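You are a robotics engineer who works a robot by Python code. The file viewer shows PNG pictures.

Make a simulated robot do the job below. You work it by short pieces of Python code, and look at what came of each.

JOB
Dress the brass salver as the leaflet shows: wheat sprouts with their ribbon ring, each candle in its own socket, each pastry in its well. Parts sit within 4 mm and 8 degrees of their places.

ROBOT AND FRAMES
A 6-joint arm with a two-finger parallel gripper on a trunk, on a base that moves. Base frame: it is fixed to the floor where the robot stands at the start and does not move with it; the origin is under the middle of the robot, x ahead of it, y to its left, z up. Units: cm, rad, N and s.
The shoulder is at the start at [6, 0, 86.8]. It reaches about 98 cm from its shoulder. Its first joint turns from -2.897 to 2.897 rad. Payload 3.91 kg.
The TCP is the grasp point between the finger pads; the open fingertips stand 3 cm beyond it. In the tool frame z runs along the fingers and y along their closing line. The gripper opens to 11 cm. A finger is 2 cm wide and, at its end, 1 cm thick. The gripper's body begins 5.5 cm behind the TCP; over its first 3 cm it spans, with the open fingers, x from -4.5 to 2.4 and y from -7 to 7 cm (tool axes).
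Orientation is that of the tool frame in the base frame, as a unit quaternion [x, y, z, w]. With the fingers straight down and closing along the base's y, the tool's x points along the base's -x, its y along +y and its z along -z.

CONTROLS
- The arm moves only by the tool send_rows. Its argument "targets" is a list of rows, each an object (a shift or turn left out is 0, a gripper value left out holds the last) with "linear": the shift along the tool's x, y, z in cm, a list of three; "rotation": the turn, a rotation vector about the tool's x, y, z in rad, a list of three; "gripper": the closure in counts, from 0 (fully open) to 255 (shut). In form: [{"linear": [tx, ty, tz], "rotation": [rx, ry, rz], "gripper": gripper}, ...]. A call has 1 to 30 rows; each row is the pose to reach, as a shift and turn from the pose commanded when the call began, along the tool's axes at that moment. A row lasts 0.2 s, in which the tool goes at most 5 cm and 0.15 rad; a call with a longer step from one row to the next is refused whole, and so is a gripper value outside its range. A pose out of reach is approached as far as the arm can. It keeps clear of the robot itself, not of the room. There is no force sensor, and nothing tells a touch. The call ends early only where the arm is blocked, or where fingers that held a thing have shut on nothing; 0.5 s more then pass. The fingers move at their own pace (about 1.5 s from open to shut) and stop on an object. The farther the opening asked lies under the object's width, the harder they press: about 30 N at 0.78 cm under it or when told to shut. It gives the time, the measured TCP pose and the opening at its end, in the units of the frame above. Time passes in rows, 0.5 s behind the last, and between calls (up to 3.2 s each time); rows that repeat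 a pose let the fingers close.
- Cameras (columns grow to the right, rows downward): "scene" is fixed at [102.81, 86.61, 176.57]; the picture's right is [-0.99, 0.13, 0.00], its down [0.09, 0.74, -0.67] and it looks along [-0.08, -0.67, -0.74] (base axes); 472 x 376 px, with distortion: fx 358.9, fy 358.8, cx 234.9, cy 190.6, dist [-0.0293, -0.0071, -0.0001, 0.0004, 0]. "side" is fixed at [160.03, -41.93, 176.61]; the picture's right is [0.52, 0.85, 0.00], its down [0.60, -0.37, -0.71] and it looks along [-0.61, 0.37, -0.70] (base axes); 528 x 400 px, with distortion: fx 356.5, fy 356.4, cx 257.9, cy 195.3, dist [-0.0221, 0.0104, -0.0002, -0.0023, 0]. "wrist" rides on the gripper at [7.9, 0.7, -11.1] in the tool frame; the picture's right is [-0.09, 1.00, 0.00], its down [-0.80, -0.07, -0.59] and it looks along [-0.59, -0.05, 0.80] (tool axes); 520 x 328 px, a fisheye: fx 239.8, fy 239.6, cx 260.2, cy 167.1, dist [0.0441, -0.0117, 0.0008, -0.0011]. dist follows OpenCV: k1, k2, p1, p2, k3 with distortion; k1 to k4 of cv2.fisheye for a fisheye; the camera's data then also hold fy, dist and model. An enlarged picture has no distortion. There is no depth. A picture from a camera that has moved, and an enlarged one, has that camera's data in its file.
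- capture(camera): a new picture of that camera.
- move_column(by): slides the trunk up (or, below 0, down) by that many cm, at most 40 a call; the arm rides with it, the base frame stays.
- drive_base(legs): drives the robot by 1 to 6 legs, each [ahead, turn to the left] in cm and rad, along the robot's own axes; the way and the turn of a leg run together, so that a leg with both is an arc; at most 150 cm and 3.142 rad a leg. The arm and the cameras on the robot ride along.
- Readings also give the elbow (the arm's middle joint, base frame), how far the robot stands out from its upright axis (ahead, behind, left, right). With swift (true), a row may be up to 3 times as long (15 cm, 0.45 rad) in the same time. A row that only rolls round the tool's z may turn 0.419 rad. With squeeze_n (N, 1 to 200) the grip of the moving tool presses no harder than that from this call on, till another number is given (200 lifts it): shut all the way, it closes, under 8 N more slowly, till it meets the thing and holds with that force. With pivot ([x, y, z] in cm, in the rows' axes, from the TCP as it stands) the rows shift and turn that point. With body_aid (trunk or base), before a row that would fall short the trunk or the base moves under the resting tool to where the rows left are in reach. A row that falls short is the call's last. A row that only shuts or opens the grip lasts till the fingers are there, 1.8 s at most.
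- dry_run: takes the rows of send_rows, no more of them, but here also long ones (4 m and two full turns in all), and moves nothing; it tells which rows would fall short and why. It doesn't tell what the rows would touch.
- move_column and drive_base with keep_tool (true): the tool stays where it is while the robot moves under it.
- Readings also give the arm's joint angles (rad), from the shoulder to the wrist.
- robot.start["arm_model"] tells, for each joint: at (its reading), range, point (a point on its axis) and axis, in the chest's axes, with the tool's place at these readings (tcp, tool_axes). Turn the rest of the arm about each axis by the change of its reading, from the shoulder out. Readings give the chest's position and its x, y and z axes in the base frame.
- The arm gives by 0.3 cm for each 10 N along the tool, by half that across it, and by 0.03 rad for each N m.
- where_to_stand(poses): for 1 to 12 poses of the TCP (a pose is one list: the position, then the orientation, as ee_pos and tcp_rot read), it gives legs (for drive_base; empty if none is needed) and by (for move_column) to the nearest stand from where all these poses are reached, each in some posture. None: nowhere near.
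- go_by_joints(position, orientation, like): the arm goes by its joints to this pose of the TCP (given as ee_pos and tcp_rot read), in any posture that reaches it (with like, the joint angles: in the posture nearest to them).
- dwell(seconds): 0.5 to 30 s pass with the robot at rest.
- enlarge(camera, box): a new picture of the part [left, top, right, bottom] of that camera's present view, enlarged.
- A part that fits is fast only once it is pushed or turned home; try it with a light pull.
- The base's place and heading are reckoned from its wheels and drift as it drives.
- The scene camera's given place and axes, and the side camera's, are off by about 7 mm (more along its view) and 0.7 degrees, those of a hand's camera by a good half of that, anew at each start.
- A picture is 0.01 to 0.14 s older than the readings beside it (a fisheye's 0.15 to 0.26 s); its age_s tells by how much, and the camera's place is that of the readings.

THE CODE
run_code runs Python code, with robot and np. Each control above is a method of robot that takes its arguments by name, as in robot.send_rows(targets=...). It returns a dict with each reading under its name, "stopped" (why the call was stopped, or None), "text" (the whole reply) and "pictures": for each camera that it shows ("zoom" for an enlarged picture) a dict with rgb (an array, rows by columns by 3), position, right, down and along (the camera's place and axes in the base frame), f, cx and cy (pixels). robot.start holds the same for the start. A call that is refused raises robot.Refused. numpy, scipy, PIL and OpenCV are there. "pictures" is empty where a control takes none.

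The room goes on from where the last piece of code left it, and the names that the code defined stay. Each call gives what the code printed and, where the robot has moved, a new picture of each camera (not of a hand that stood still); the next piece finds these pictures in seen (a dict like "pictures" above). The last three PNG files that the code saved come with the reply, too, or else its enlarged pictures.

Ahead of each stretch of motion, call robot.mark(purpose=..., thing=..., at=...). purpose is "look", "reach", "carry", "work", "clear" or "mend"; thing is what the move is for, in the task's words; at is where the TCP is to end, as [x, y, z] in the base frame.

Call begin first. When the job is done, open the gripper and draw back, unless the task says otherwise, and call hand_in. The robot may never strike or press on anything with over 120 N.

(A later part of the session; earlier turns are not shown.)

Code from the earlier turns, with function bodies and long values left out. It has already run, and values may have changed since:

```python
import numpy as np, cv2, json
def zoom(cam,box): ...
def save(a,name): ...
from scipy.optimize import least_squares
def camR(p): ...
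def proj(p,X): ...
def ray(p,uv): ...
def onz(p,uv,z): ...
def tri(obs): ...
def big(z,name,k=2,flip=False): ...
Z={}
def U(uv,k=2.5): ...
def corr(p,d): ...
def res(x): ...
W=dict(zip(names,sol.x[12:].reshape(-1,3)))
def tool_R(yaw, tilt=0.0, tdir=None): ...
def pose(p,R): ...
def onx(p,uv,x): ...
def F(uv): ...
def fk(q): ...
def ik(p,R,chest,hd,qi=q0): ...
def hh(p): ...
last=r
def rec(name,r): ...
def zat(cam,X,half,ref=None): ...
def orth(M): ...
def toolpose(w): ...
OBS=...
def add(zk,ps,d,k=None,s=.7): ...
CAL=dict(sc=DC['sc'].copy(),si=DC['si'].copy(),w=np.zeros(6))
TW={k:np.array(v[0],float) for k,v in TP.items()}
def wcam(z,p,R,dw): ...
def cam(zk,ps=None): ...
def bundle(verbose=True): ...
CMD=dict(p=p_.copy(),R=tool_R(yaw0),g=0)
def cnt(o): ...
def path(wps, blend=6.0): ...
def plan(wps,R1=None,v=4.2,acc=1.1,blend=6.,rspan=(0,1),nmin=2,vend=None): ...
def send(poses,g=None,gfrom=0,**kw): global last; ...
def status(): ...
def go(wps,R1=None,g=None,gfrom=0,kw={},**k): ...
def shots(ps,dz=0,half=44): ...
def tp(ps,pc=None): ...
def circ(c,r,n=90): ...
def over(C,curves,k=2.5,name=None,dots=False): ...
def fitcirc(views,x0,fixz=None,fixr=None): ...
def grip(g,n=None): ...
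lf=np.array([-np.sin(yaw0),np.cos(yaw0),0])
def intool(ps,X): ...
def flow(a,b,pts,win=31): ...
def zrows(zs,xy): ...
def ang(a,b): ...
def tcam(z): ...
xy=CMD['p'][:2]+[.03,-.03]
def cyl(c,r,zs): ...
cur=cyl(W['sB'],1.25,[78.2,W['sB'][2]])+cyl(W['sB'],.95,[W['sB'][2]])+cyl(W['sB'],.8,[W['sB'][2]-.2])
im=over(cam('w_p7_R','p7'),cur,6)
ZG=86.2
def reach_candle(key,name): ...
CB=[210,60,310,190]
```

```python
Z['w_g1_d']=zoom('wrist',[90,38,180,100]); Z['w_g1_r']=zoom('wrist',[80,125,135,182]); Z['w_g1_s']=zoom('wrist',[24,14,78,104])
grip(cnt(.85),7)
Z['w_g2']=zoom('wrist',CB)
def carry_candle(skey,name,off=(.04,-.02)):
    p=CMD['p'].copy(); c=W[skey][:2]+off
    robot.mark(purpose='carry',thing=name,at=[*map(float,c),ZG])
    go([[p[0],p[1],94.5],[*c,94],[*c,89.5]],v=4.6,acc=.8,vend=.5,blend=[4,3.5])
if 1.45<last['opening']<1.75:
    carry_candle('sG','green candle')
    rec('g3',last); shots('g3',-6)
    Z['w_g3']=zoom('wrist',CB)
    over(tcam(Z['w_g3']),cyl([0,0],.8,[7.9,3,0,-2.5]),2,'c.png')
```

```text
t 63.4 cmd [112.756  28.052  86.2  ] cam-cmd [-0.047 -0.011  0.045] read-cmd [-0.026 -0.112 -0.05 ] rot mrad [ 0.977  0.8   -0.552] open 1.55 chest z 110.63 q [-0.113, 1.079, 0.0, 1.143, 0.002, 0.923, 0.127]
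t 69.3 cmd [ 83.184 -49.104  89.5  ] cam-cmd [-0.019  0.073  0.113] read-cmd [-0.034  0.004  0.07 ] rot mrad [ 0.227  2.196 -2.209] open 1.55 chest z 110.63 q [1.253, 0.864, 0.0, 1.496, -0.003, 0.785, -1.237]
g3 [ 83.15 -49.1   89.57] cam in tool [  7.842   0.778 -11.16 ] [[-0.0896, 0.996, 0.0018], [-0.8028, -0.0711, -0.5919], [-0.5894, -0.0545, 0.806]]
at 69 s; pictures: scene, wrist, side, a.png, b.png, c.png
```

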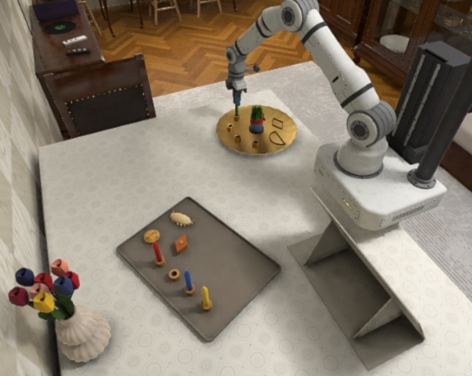

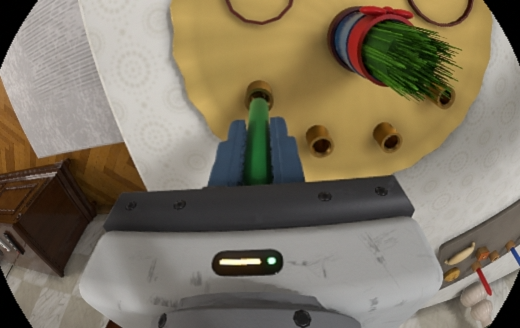

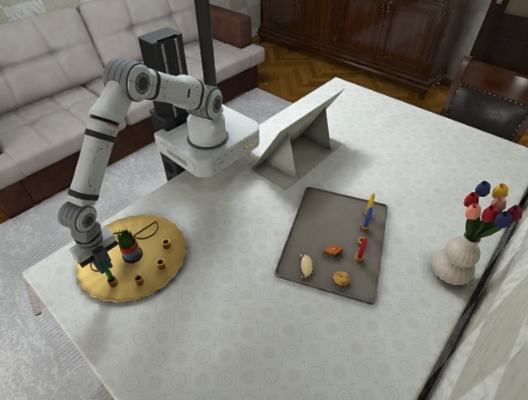

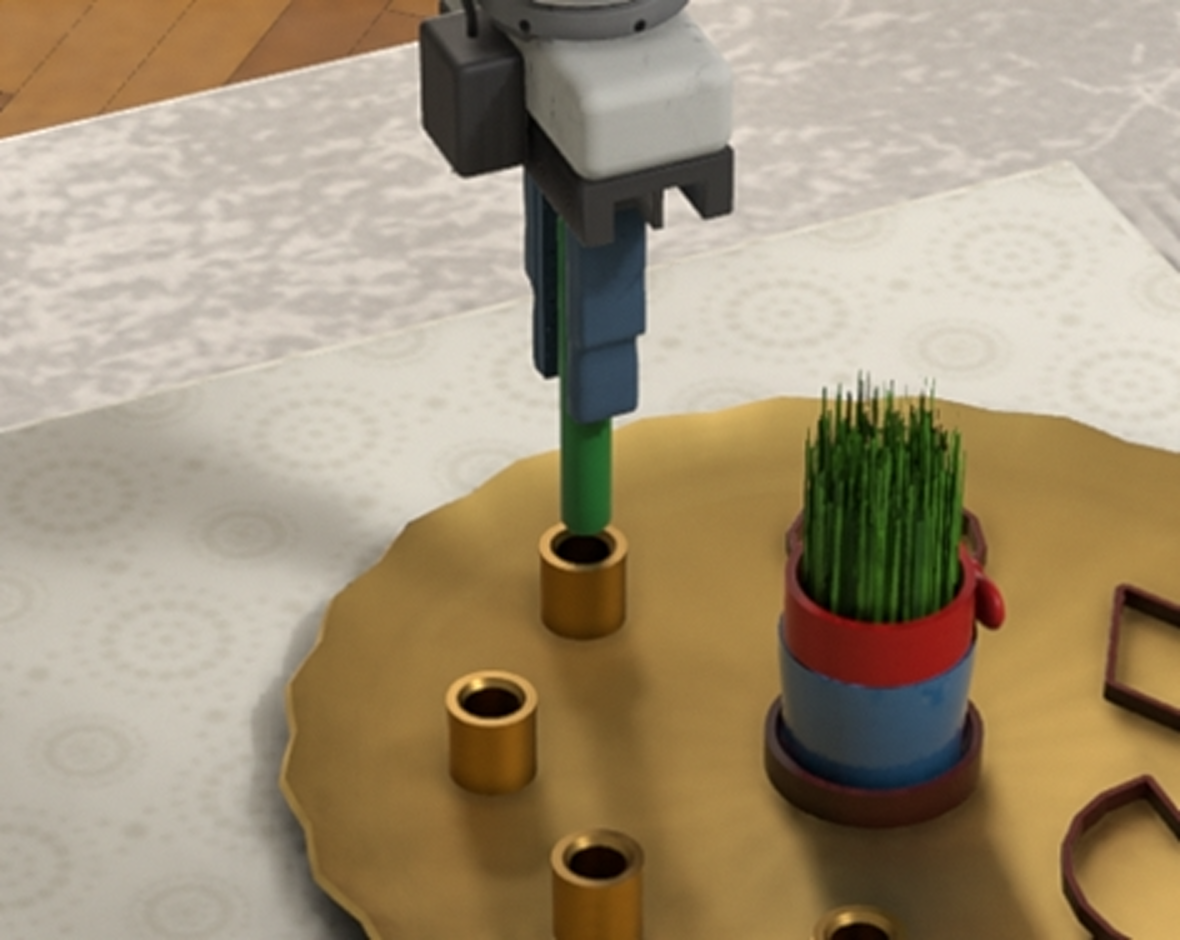

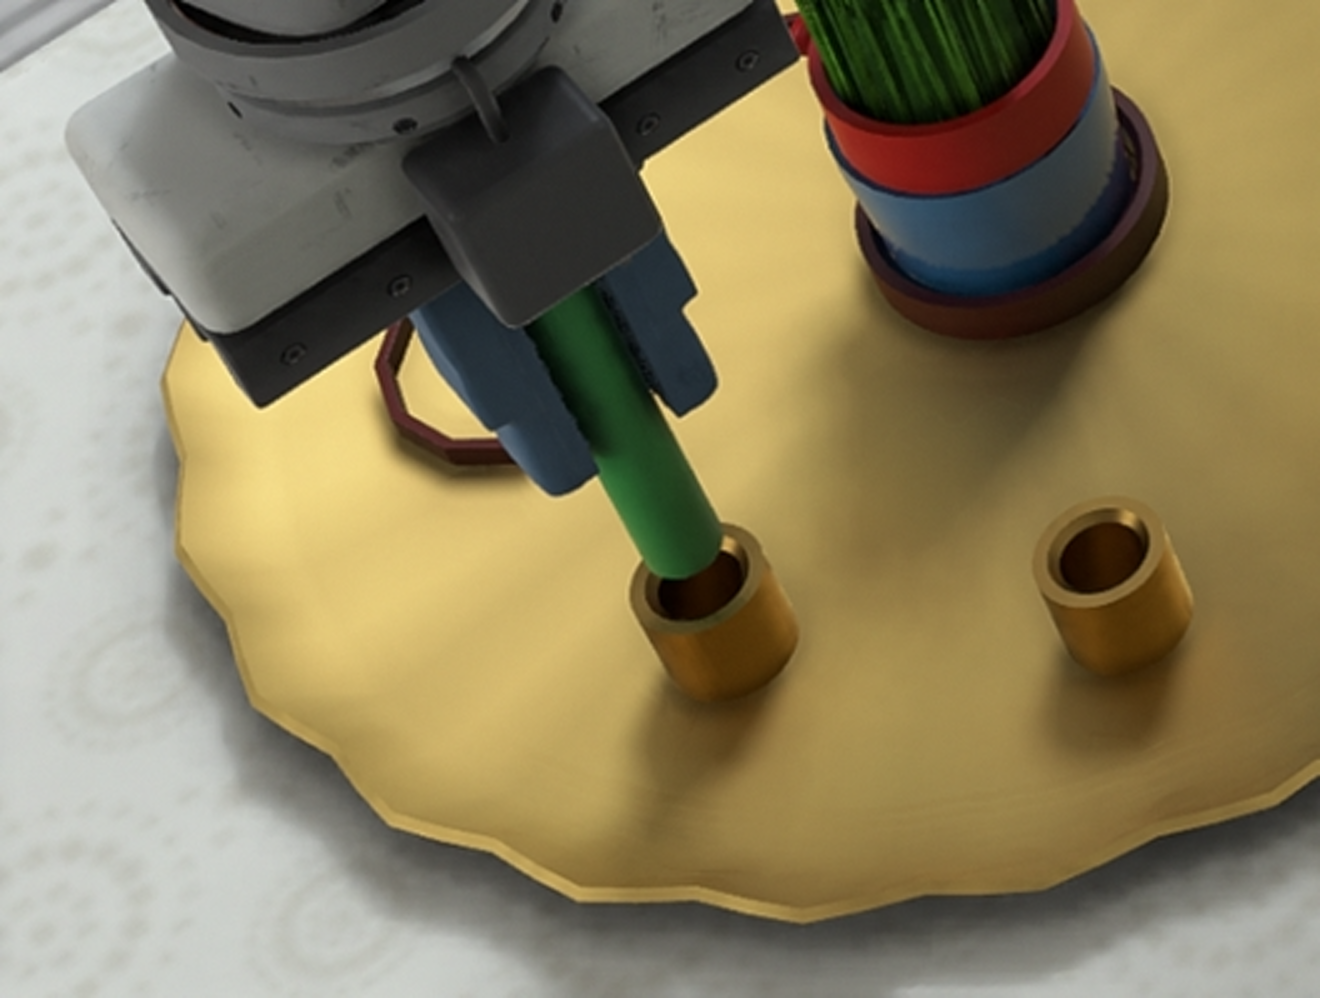

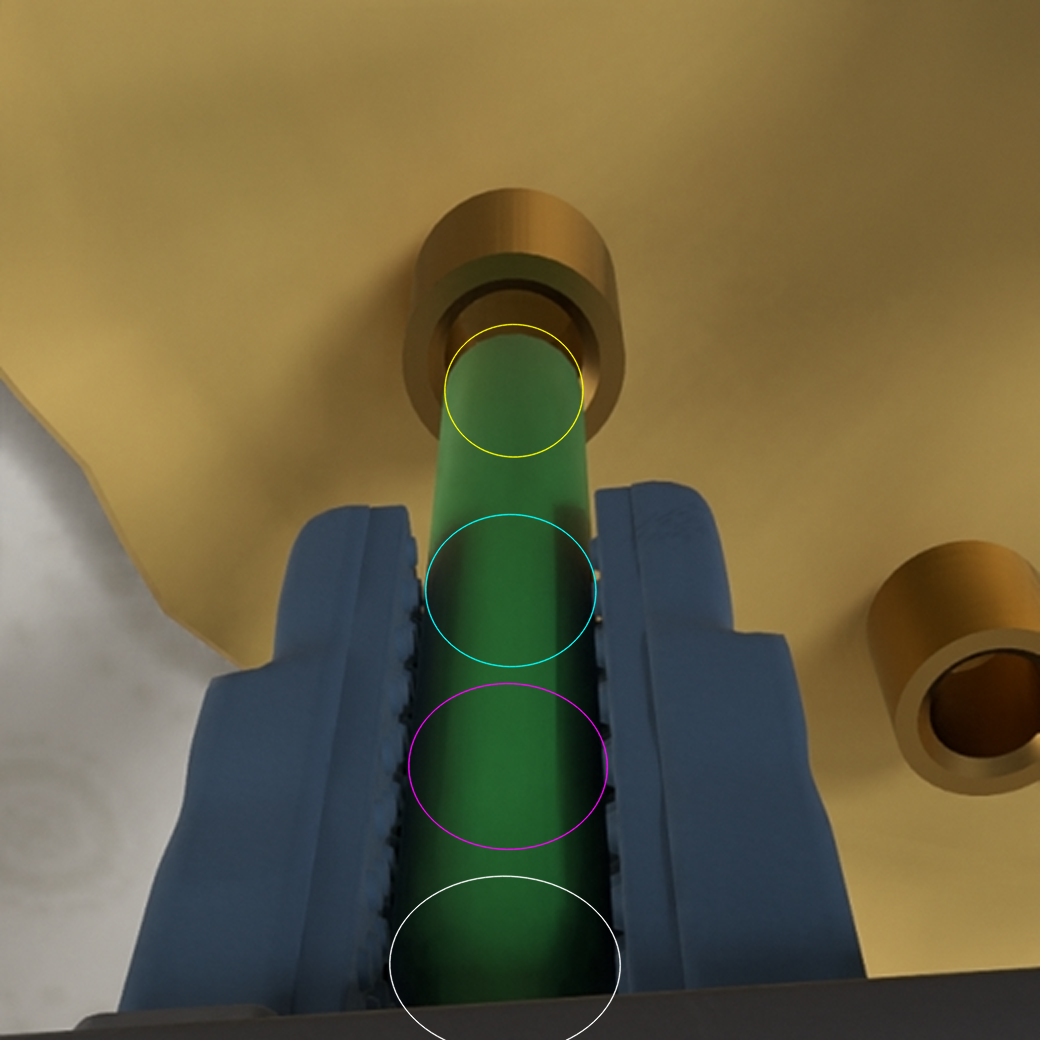

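```python
add('si_g3','g3',{'Tscr1':(748,60),'Tscr2':(648,124),'Tscr3':(399,286),'Tscr4':(293,355),'Tpf':(680,417)})
add('w_g3','g3',{'sG':(514,359),'Tmr':(407,506),'Tpr':(595,490)},s=1)
bundle(False)
def edges_fit(views,x0,r):
    # vertical cylinder tangent to the rays through the picked edge pixels
    def f(x):
        o=[]
        for C,uv in views:
            d=ray(C,uv)[:,:2]; d/=np.linalg.norm(d,axis=1)[:,None]; q=x-np.array(C['position'])[:2]
            s=d[:,0]*q[1]-d[:,1]*q[0]; o.append(s.mean())
        return o
    s=least_squares(f,x0); return s.x,s.fun
cx_,e=edges_fit([(cam('sc_g3'),U([(561.5,505),(611.5,505)])),(cam('si_g3'),U([(641,555),(719,520)])),(cam('w_g3','g3'),U([(443,400),(584,400)],2))],W['sG'][:2],.8)
sx_,e2=edges_fit([(cam('sc_g3'),U([(539.5,545),(627.5,545)])),(cam('si_g3'),U([(634,612),(762,545)])),(cam('w_g3','g3'),U([(402.5,359),(625.5,359)],2))],W['sG'][:2],.8)
p,R=tp('g3'); print('candle',cx_,e,'socket',sx_,e2,W['sG'],'axis',p+R@[0,0,7.9],'sock in tool',intool('g3',W['sG']))
```

```text
cost 75.99551275344977 330
candle [ 83.048 -49.057] [0.    0.008 0.008] socket [ 83.138 -49.076] [-0.001 -0.025 -0.025] [ 83.122 -49.075  80.749] axis [ 83.151 -49.055  81.701] sock in tool [ 0.031 -0.013  8.852]
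at 69 s; pictures: none, as the robot has not moved
```

```python
xy=CMD['p'][:2]+[.05,-.02]
go([[*xy,86.2]],v=.55,acc=.25,vend=.12)
rec('g4',last); shots('g4',-4)
Z['w_g4']=zoom('wrist',CB); big(Z['w_g4'],'c.png',2)
```

```text
t 71.4 cmd [ 83.234 -49.124  86.2  ] cam-cmd [-0.087 -0.01   0.069] read-cmd [ 0.046 -0.066  0.04 ] rot mrad [ 2.79   1.853 -1.136] open 1.55 chest z 110.63 q [1.253, 0.922, 0.0, 1.485, -0.003, 0.737, -1.237]
g4 [ 83.28 -49.19  86.24] cam in tool [  8.      0.768 -11.141] [[-0.0885, 0.9961, -0.0007], [-0.8023, -0.0716, -0.5925], [-0.5903, -0.0519, 0.8055]]
at 71 s; pictures: scene, wrist, side, a.png, b.png, c.png
```

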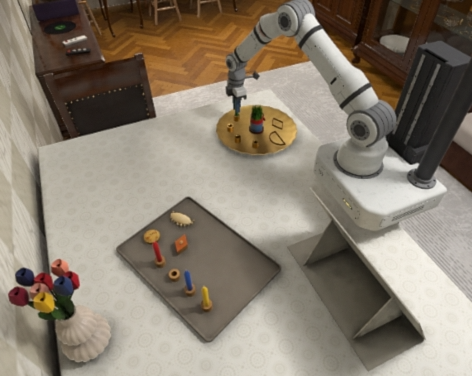

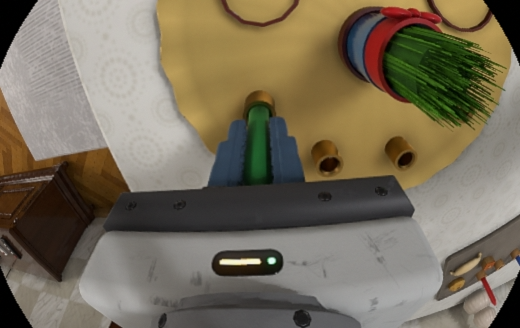

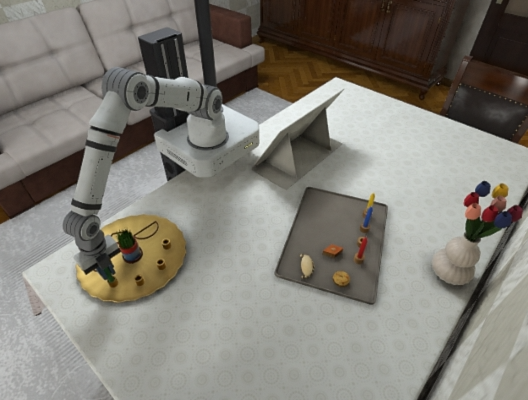

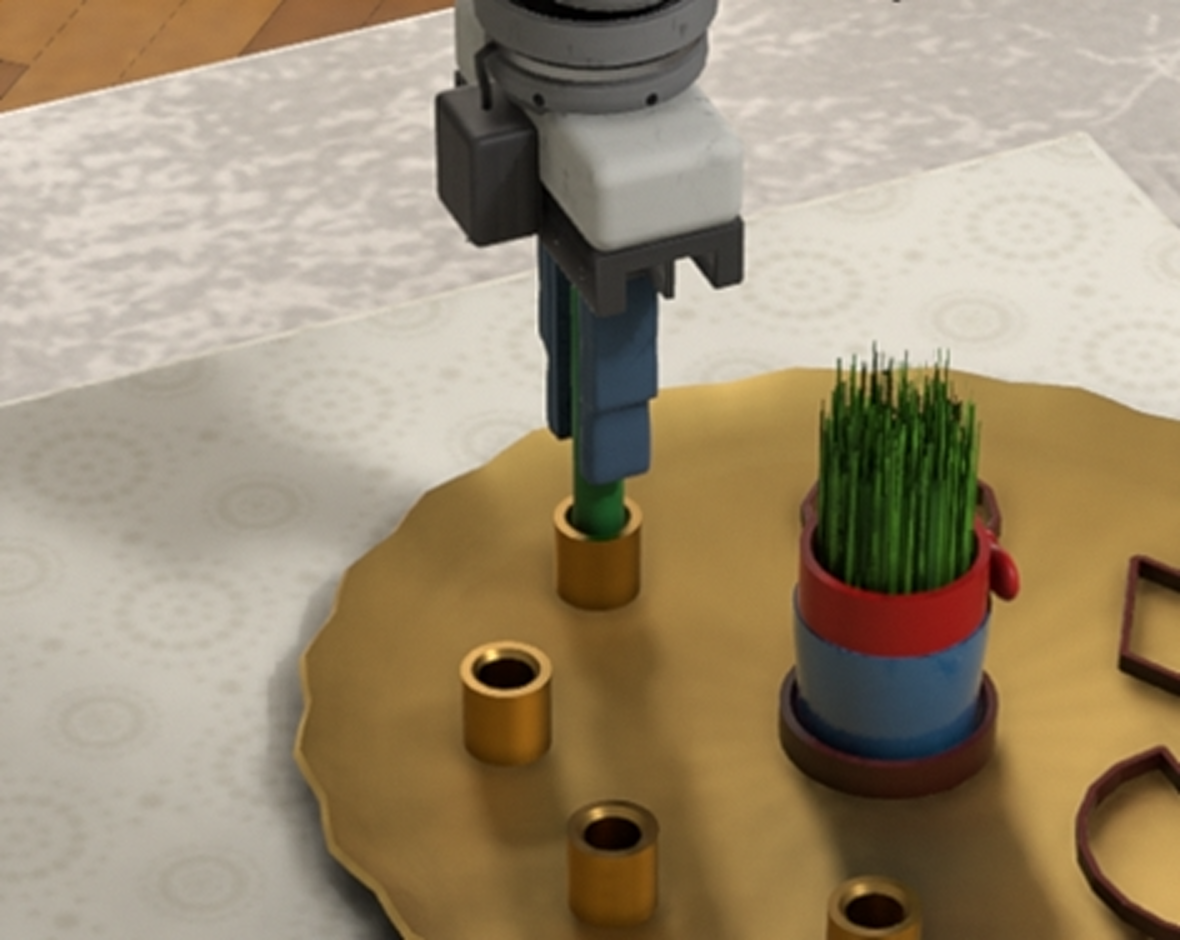

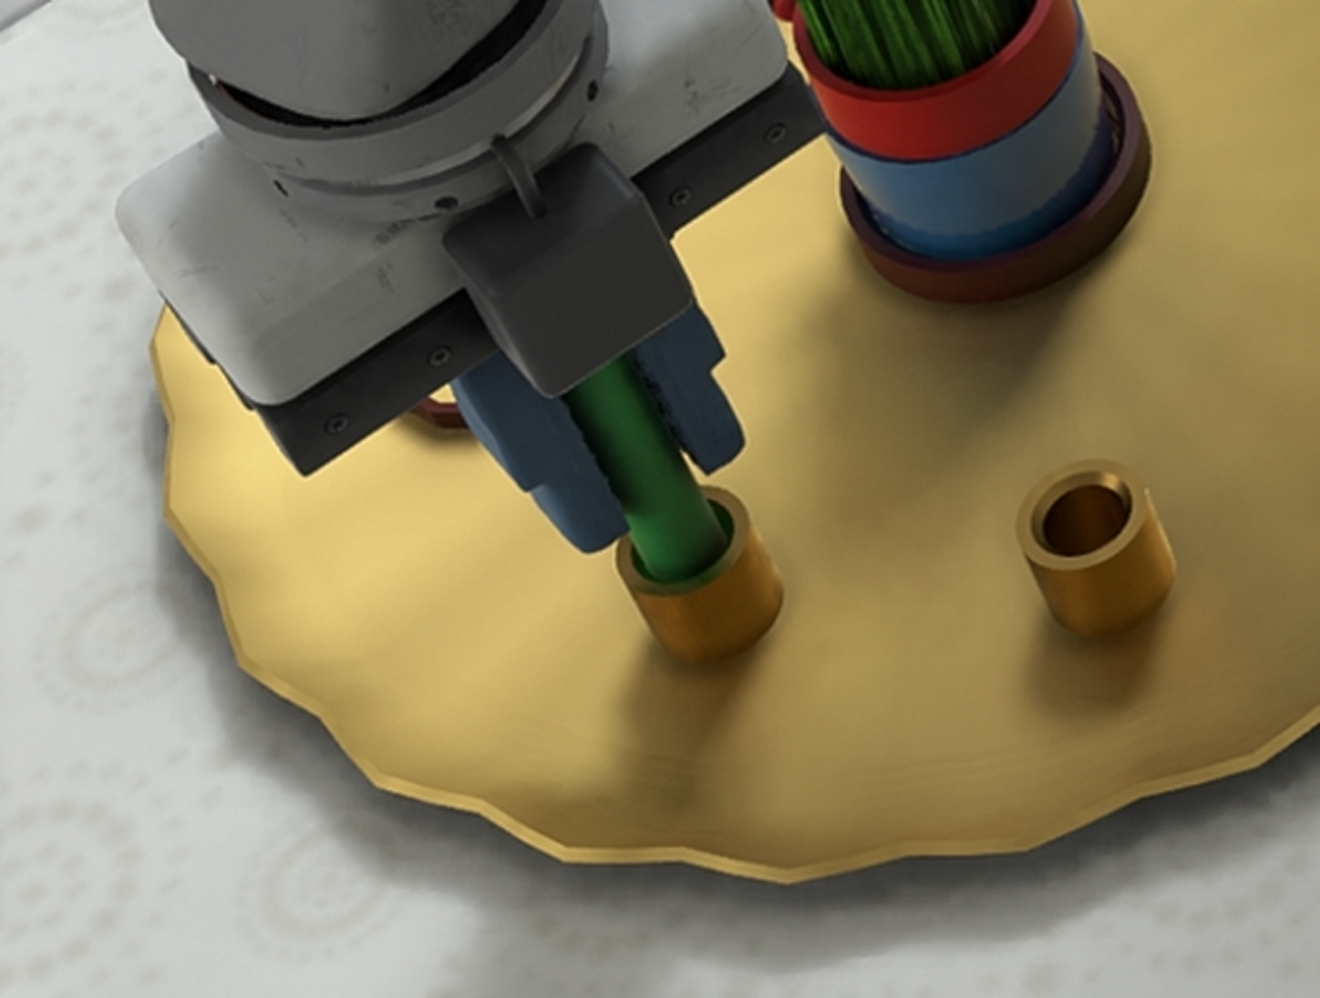

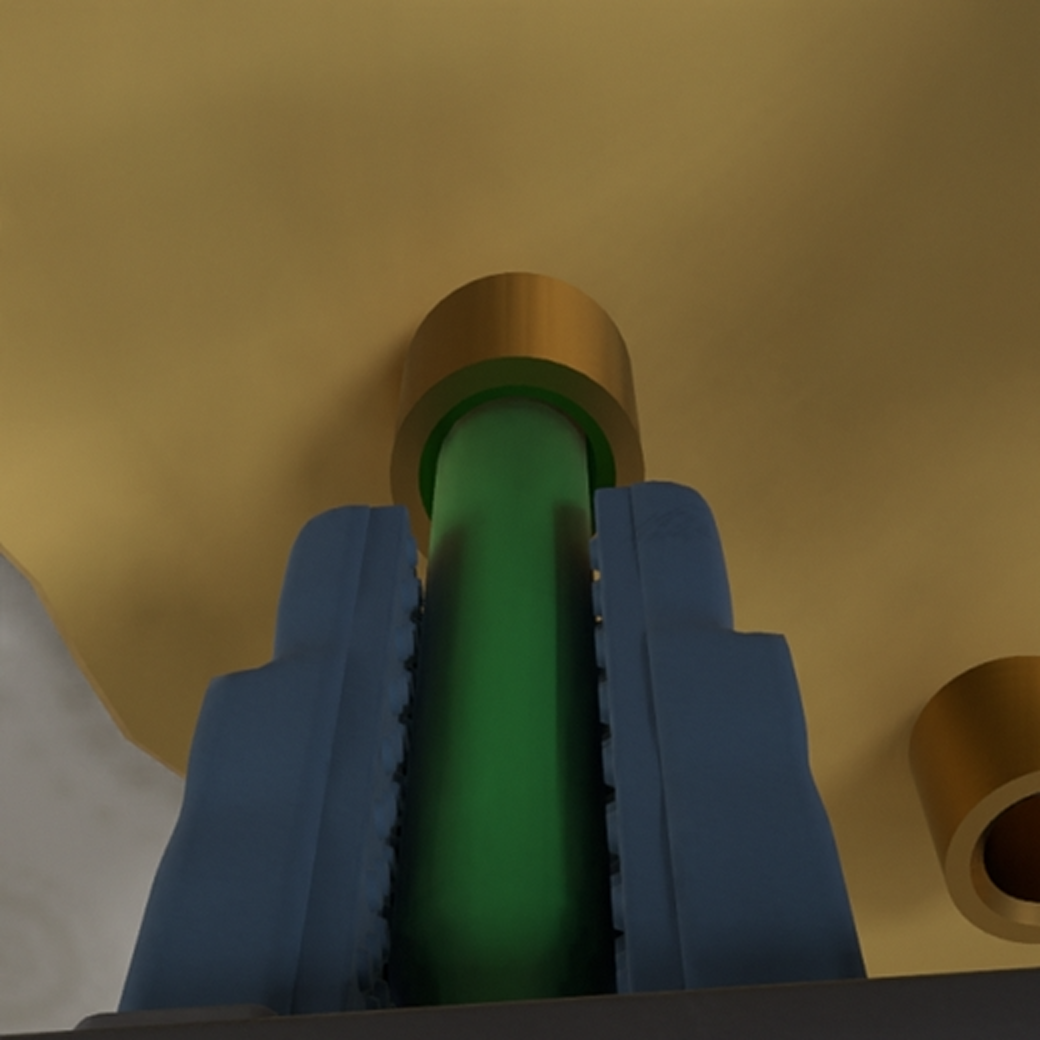

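```python
def zread():
    return (last['ee_pos'][2]+toolpose(robot.capture(camera='wrist')['pictures']['wrist'])[0][2])/2
def sidez(p): return zat('side',np.array(p)+[0,0,-2],44)
def rise(a,b,p,R):
    # vertical motion (cm) of the gripper's screws and of the salver between two side pictures
    C=corr(a,CAL['si']); out=[]
    for X in ([p+R.apply(TW[k]) for k in ('Tscr1','Tscr2','Tscr3','Tscr4')],[np.array([p[0]+1.3,p[1],78.3])]):
        X=np.array(X); u=proj(C,X); d=proj(C,X+[0,0,1])-u; f=flow(a,b,u,17)
        out.append(np.median((f*d).sum(1)/(d*d).sum(1)))
    return np.round(out,3)
pc=np.array([*xy,86.2]); s0=sidez(pc)
robot.mark(purpose='work',thing='green candle',at=[*map(float,xy),86.1])
send(zrows([85.95,85.7,85.45,85.35],xy),squeeze_n=16); s1=sidez(pc); print('press',rise(s0,s1,pc,CMD['R']))
zh=zread(); print(zh)
send(zrows([zh-.25,zh+.05,zh+.1],xy)); s2=sidez(pc); print('pull',rise(s1,s2,pc,CMD['R']))
save(np.hstack([s0['rgb'],s1['rgb'],s2['rgb']]),'a.png')
```

```text
t 72.5 cmd [ 83.234 -49.124  85.35 ] cam-cmd [ 0.028 -0.153  0.794] read-cmd [-0.104 -0.106  0.68 ] rot mrad [0.582 2.115 0.328] open 1.54 chest z 110.69 q [1.253, 0.929, 0.0, 1.48, -0.003, 0.737, -1.237]
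press [-0.23  -0.019]
86.08713919196975
t 73.3 cmd [ 83.234 -49.124  86.187] cam-cmd [-0.215  0.098 -0.007] read-cmd [-0.034 -0.106  0.083] rot mrad [ 2.593  1.697 -1.153] open 1.54 chest z 110.36 q [1.253, 0.923, 0.0, 1.484, -0.003, 0.737, -1.237]
pull [0.094 0.03 ]
at 73 s; pictures: scene, wrist, side, a.png
```

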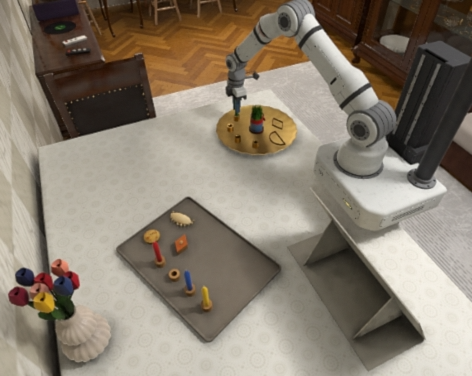

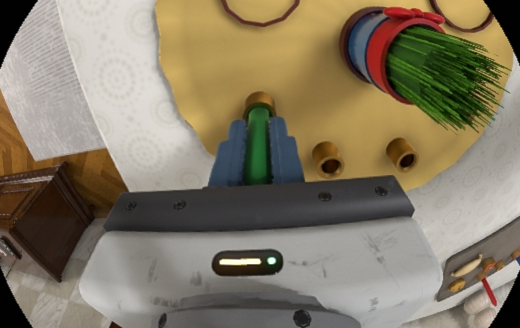

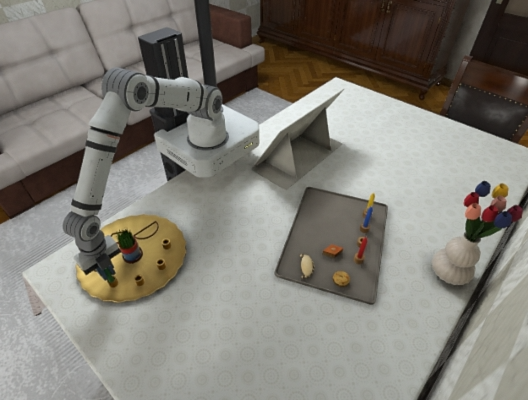

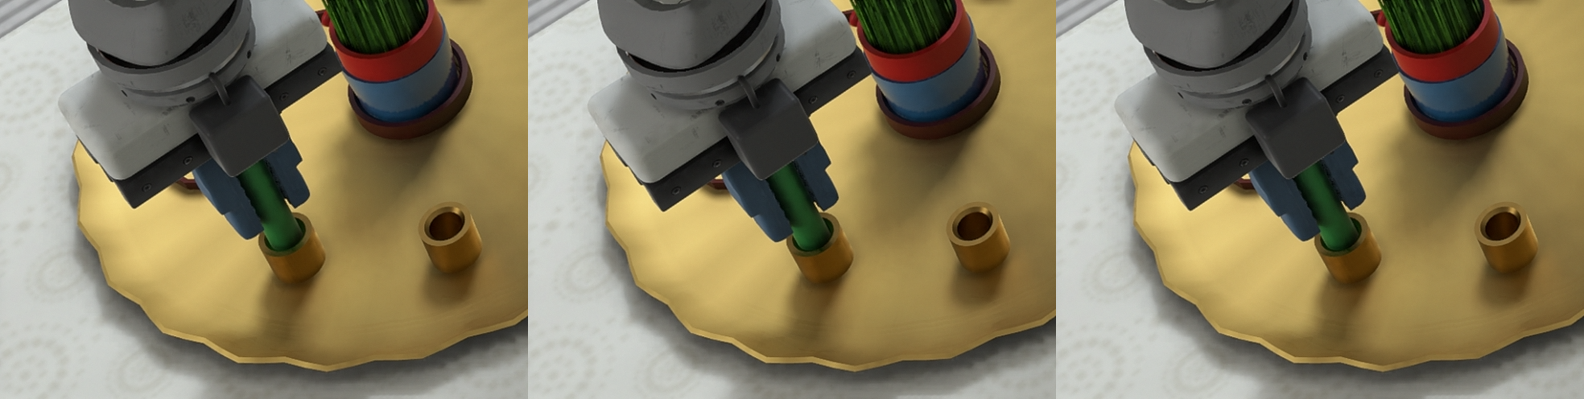

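```python
rim=[U(p) for p in [(150,347),(165,515),(242,662),(378,787),(566,862),(788,882),(1028,848),(1255,765),(1080,515),(1130,620),(720,655)]]
print('rim press',flow(s0,s1,rim,21)[:,1]); print('rim pull vs free',flow(s0,s2,rim,21)[:,1])
gp=[U(p) for p in [(775,132),(680,196),(440,355),(337,424),(590,550),(708,470),(445,203)]]
print('hand press',flow(s0,s1,gp,21).T); print('hand pull vs free',flow(s0,s2,gp,21).T)
Z['w_g5']=zoom('wrist',CB)
print(flow(Z['w_g4'],Z['w_g5'],[U(p,2) for p in [(430,315),(610,315),(520,272),(935,690),(960,900),(985,850)]],31))
big(Z['w_g5'],'c.png',2)
```

```text
rim press [ 0.024  0.004 -0.014 -0.047 -0.35   0.305 -0.792 -0.201  0.111  0.082  0.634]
rim pull vs free [ 0.004  0.024 -0.007 -0.039 -0.289  0.125 -0.518  0.052 -0.021  0.008  0.284]
hand press [[0.907 0.939 2.532 1.785 1.233 1.146 1.41 ]
 [3.233 3.276 2.3   2.92  2.692 3.379 3.302]]
hand pull vs free [[-1.109 -0.383  0.381  0.477  0.39   0.145  0.369]
 [ 2.946  2.577  1.995  2.12   1.725  2.359  2.314]]
[[0.222 4.298]
 [1.427 4.397]
 [0.855 4.108]
 [3.363 5.615]
 [3.558 7.66 ]
 [3.348 7.3  ]]
at 73 s; pictures: c.png
```

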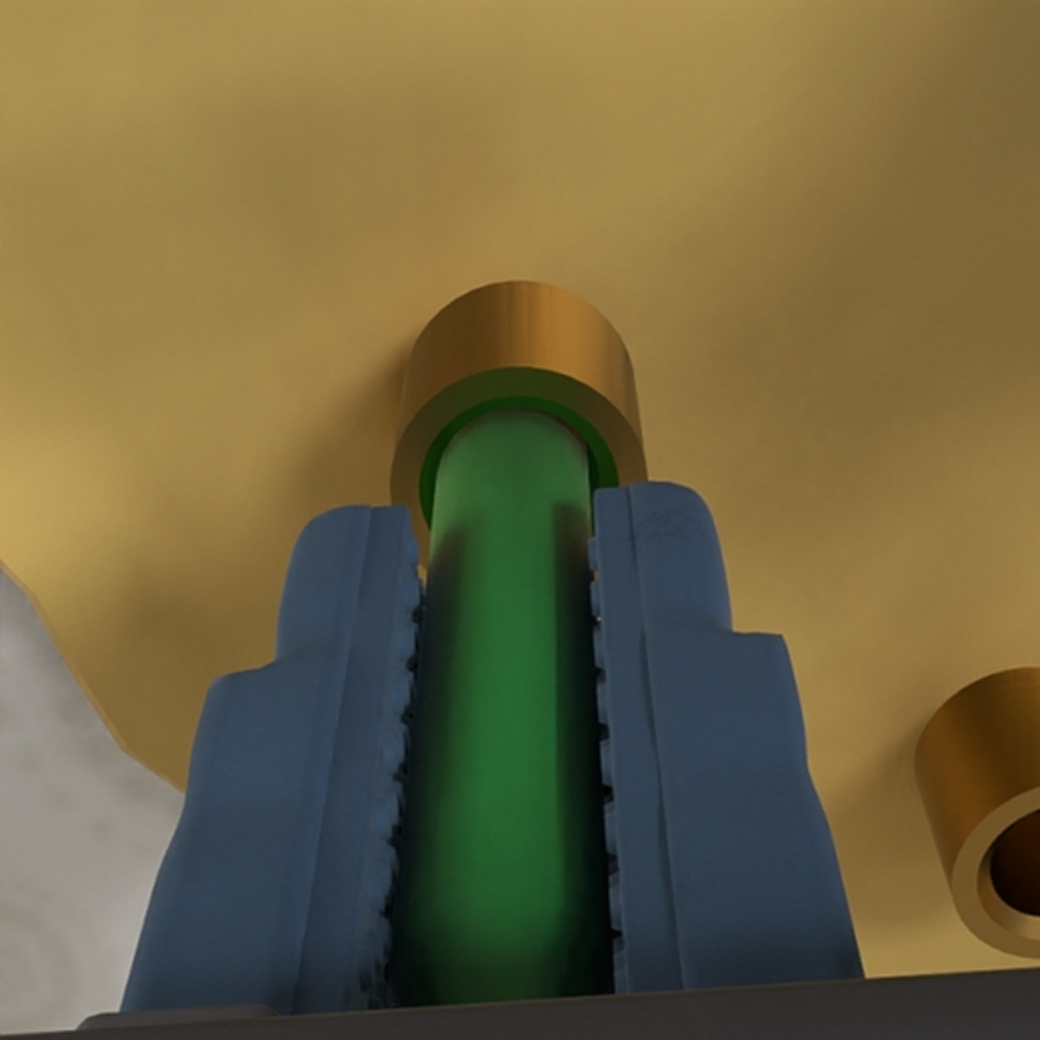

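```python
SP=[U(p,2) for p in [(430,320),(610,320),(520,280)]]
send(zrows([86.3],xy)); 
Z['w_g6']=zoom('wrist',CB); s3=sidez(pc)
print('socket in wrist',flow(Z['w_g5'],Z['w_g6'],SP,31).T); print('hand',flow(s2,s3,gp,21).T); print('rim',flow(s2,s3,rim,21)[:,1])
```

```text
t 73.8 cmd [ 83.234 -49.124  86.3  ] cam-cmd [-0.124 -0.128  0.014] read-cmd [-0.134 -0.006 -0.1  ] rot mrad [ 0.249  3.366 -1.074] open 1.54 chest z 110.37 q [1.253, 0.922, 0.0, 1.485, -0.003, 0.738, -1.237]
socket in wrist [[ 0.244 -0.616  0.217]
 [-2.265 -2.949 -2.278]]
hand [[-0.38  -0.001 -1.048 -1.788 -0.836 -0.545 -0.951]
 [-1.928 -2.284 -1.548 -1.273 -1.376 -1.939 -1.844]]
rim [-0.002 -0.059  0.449  0.217  0.021  0.064 -0.661 -0.824 -0.006  0.044  0.057]
at 74 s; pictures: scene, wrist, side, 206_zoom.png, 207_zoom.png
```

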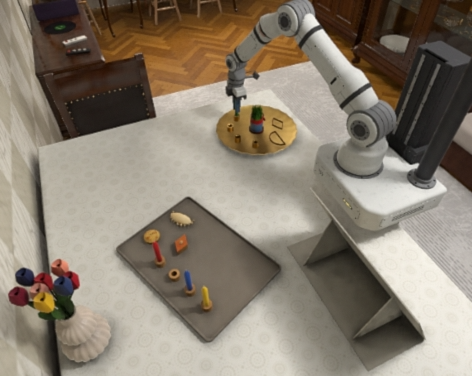

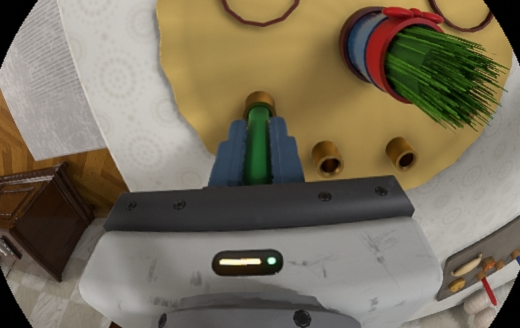

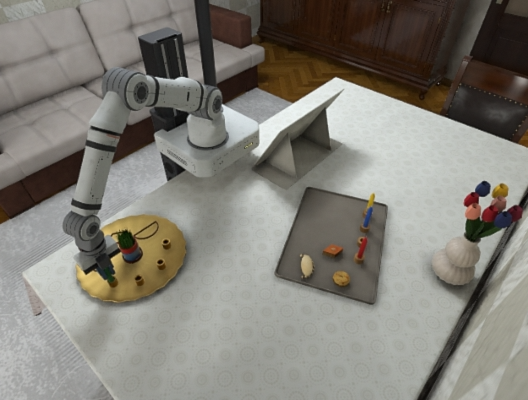

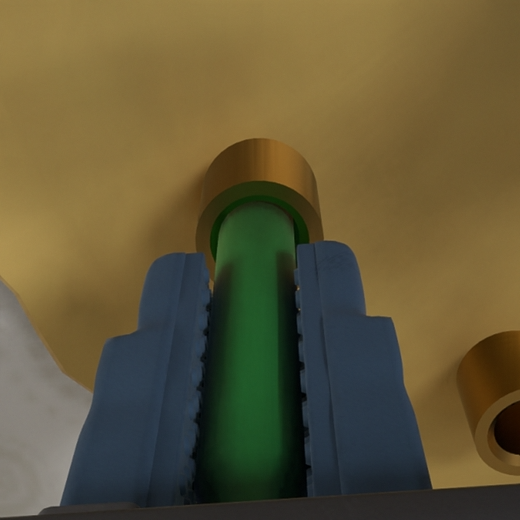

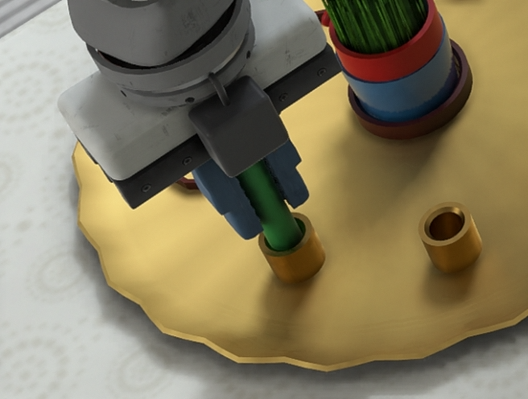

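```python
xy=xy+.04*lf[:2]
send(zrows([87.0,88.0,88.8,89.1,88.8,88.2,87.5,86.8,86.3,85.9,85.5,85.2,85.05,85.0],xy))
Z['w_g7']=zoom('wrist',CB); s4=sidez(pc)
print('socket vs free',flow(Z['w_g4'],Z['w_g7'],SP,31).T); print('hand',flow(s0,s4,gp,21).T)
if not last['stopped']:
    send(zrows([85.5,85.95],xy))
    send(zrows([86.0,86.1,86.3,86.55,86.8],xy),squeeze_n=1)
    Z['w_g8']=zoom('wrist',CB); s5=sidez(pc)
    print('rim',flow(s0,s5,rim,21)[:,1])
    save(np.hstack([cv2.convertScaleAbs(Z[k]['rgb'],alpha=1.8) for k in ('w_g7','w_g8')]),'c.png'); save(np.hstack([s4['rgb'],s5['rgb']]),'b.png')
```

```text
t 76.7 cmd [ 83.223 -49.085  85.   ] cam-cmd [-0.112  0.065  0.982] read-cmd [-0.003  0.055  0.95 ] rot mrad [-2.708  0.516 -0.605] open 1.54 chest z 110.49 q [1.251, 0.929, 0.0, 1.484, -0.005, 0.73, -1.234]
socket vs free [[-3.898 -3.742 -0.894]
 [ 3.397  1.558  3.031]]
hand [[5.237 5.079 5.035 5.253 3.651 3.572 4.919]
 [3.055 3.227 3.013 2.908 3.211 3.03  3.321]]
t 77.3 cmd [ 83.223 -49.085  85.95 ] cam-cmd [-0.015  0.089  0.18 ] read-cmd [0.027 0.025 0.   ] rot mrad [ 2.287  1.704 -0.674] open 1.55 chest z 110.41 q [1.251, 0.925, 0.0, 1.484, -0.003, 0.735, -1.236]
t 78.7 cmd [ 83.223 -49.085  86.8  ] cam-cmd [-0.008 -0.012 -0.021] read-cmd [-0.083 -0.045 -0.01 ] rot mrad [ 1.491  2.923 -1.029] open 1.59 chest z 110.44 q [1.253, 0.911, 0.0, 1.489, -0.003, 0.744, -1.237]
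rim [-0.048 -0.03   0.495  0.189  1.015  0.055 -0.752 -0.482 -0.017  0.056 -0.085]
at 79 s; pictures: scene, wrist, side, c.png, b.png
```

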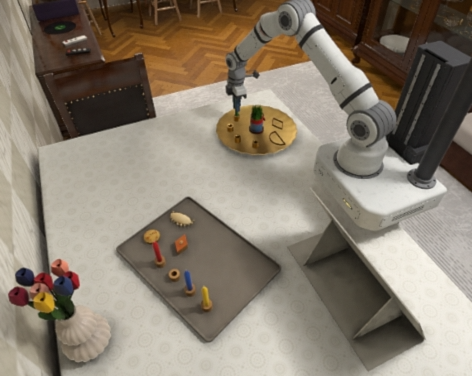

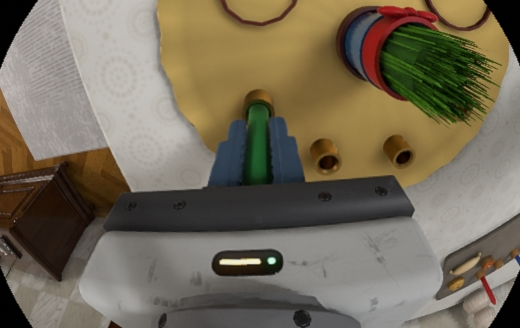

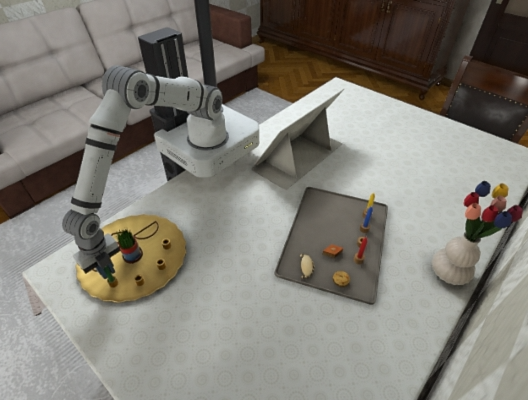

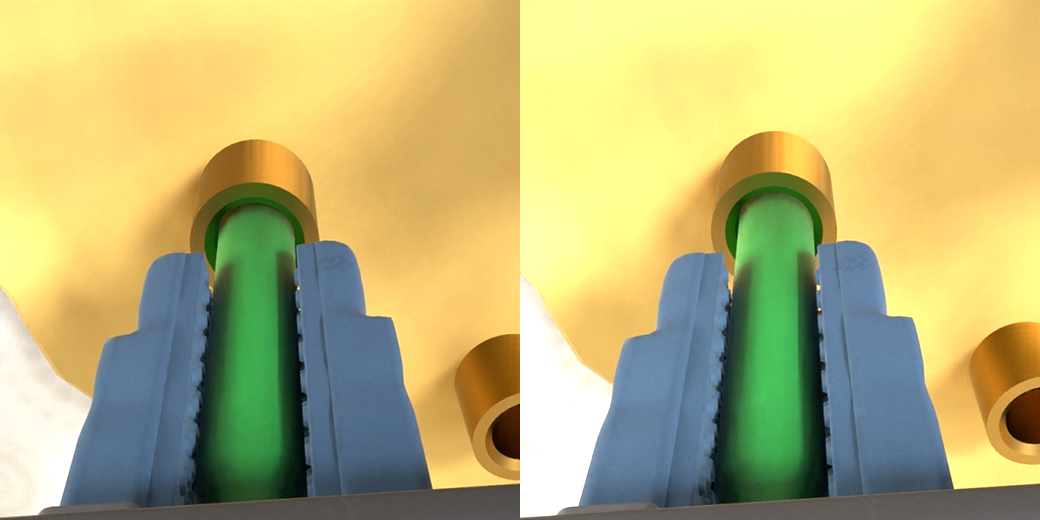

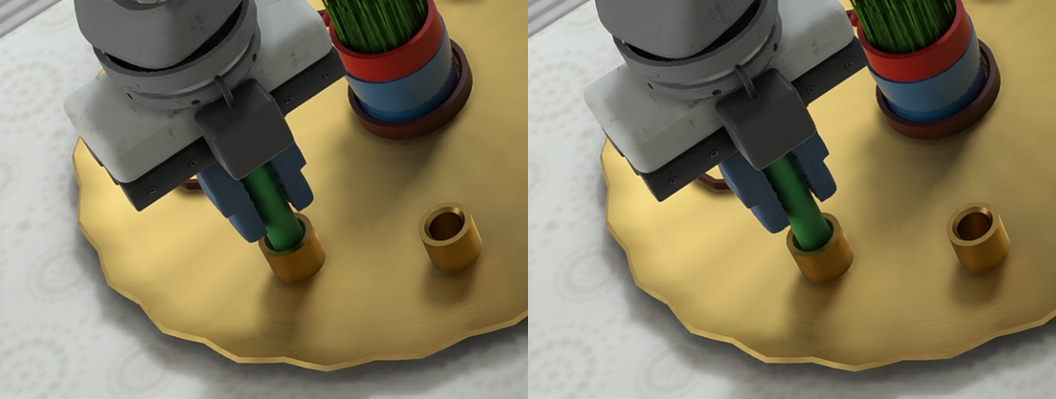

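```python
ims=[cv2.resize(cv2.convertScaleAbs(Z[k]['rgb'][340:510,175:335],alpha=3),None,fx=3,fy=3,interpolation=cv2.INTER_CUBIC) for k in ('w_g3','w_g7','w_g8')]
save(np.hstack(ims),'c.png')
p,R=tp('g3'); c=[83.06,-49.057]
cur=[circ([*c,p[2]-7.9],.68),circ([*c,p[2]-7.75],.8),circ([*W['sG'][:2],78.15],1.33),circ(W['sG'],1.33)]
a=over(cam('sc_g3'),cur,7.5); b=over(cam('si_g3'),cur,5)
save(np.hstack([a[1400:2000,1500:2000],b[900:1500,1150:1700]]),'a.png'); print(p)
```

```text
[ 83.171 -49.057  89.601]
at 79 s; pictures: c.png, a.png
```

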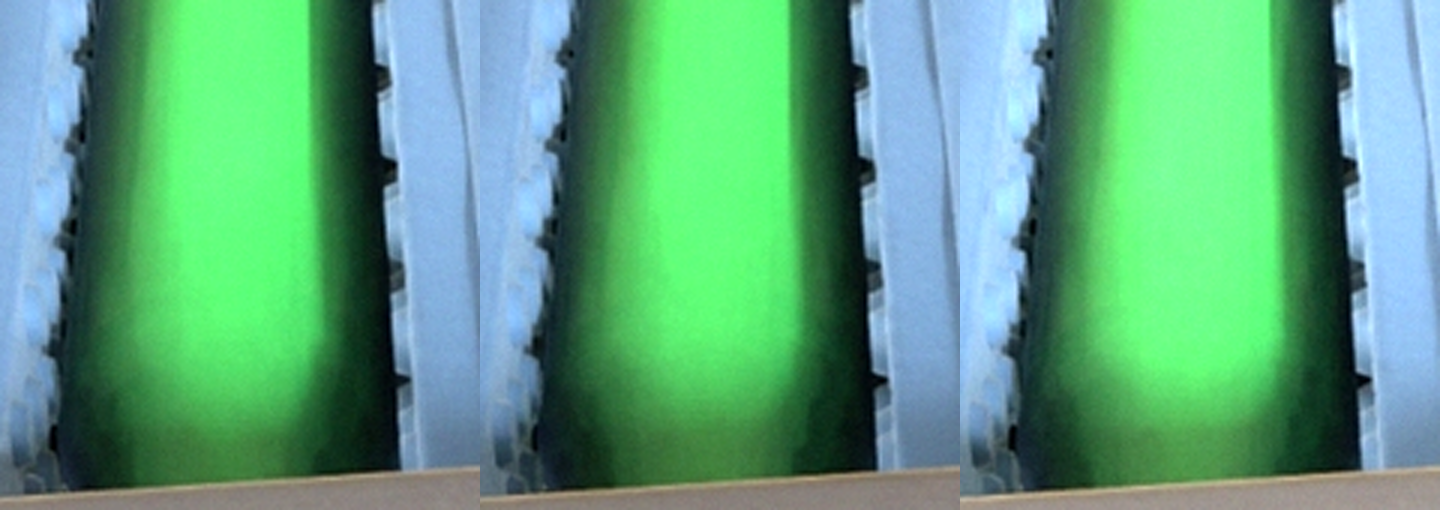

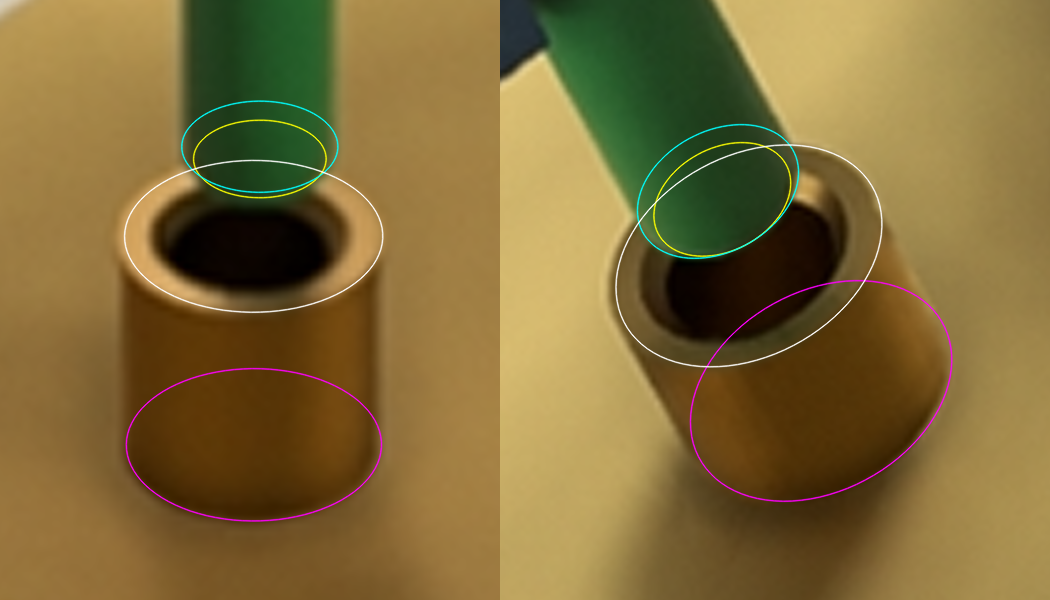

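```python
robot.mark(purpose='work',thing='green candle',at=[*map(float,xy),86.0])
xy=xy-.03*lf[:2]
send(zrows([86.45,86.1,85.75,85.45,85.35,85.65,85.95],xy),squeeze_n=14)
robot.mark(purpose='clear',thing='green candle',at=[*map(float,xy),97.0])
grip(cnt(4.2))
reach_candle('cY','yellow candle')
rec('y1',last)
Z['w_y1']=zoom('wrist',CB)
over(tcam(Z['w_y1']),cyl([0,0],.8,[5.7,3,0,-2.5])+cyl([0,0],1.6,[5.7]),1.5,'c.png')
def check_salver(keys):
    Z['sc_chk']=zat('scene',[80,-40,84],44); Z['si_chk']=zat('side',[80,-40,84],50)
    cur=[]
    for k in keys: cur+=[np.array([[*W[k][:2],80.75],[*W[k][:2],90.65]])]
    over(cam('sc_chk'),cur,2,'a.png'); over(cam('si_chk'),cur,2,'b.png')
check_salver(['sG'])
```

```text
t 80.3 cmd [ 83.231 -49.114  85.95 ] cam-cmd [-0.151 -0.107  0.138] read-cmd [-0.081  0.054  0.05 ] rot mrad [ 0.307 -4.767 -1.159] open 1.55 chest z 110.43 q [1.255, 0.923, 0.0, 1.491, 0.005, 0.726, -1.244]
t 81.3 cmd [ 83.231 -49.114  85.95 ] cam-cmd [-0.164 -0.097  0.147] read-cmd [-0.101  0.064  0.06 ] rot mrad [ 1.179 -4.482 -1.038] open 4.13 chest z 110.44 q [1.255, 0.923, 0.0, 1.491, 0.005, 0.728, -1.244]
t 88.4 cmd [103.998  38.909  86.2  ] cam-cmd [ 0.101 -0.017  0.033] read-cmd [-0.058 -0.089 -0.12 ] rot mrad [ 2.239 -3.775 -0.871] open 4.13 chest z 110.44 q [-0.318, 1.012, 0.0, 1.29, -0.002, 0.838, 0.333]
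y1 [103.94  38.82  86.08] cam in tool [  7.731   0.701 -11.251] [[-0.0883, 0.9961, -0.0014], [-0.8014, -0.0718, -0.5938], [-0.5916, -0.0514, 0.8047]]
at 88 s; pictures: scene, wrist, side, c.png, a.png, b.png
```

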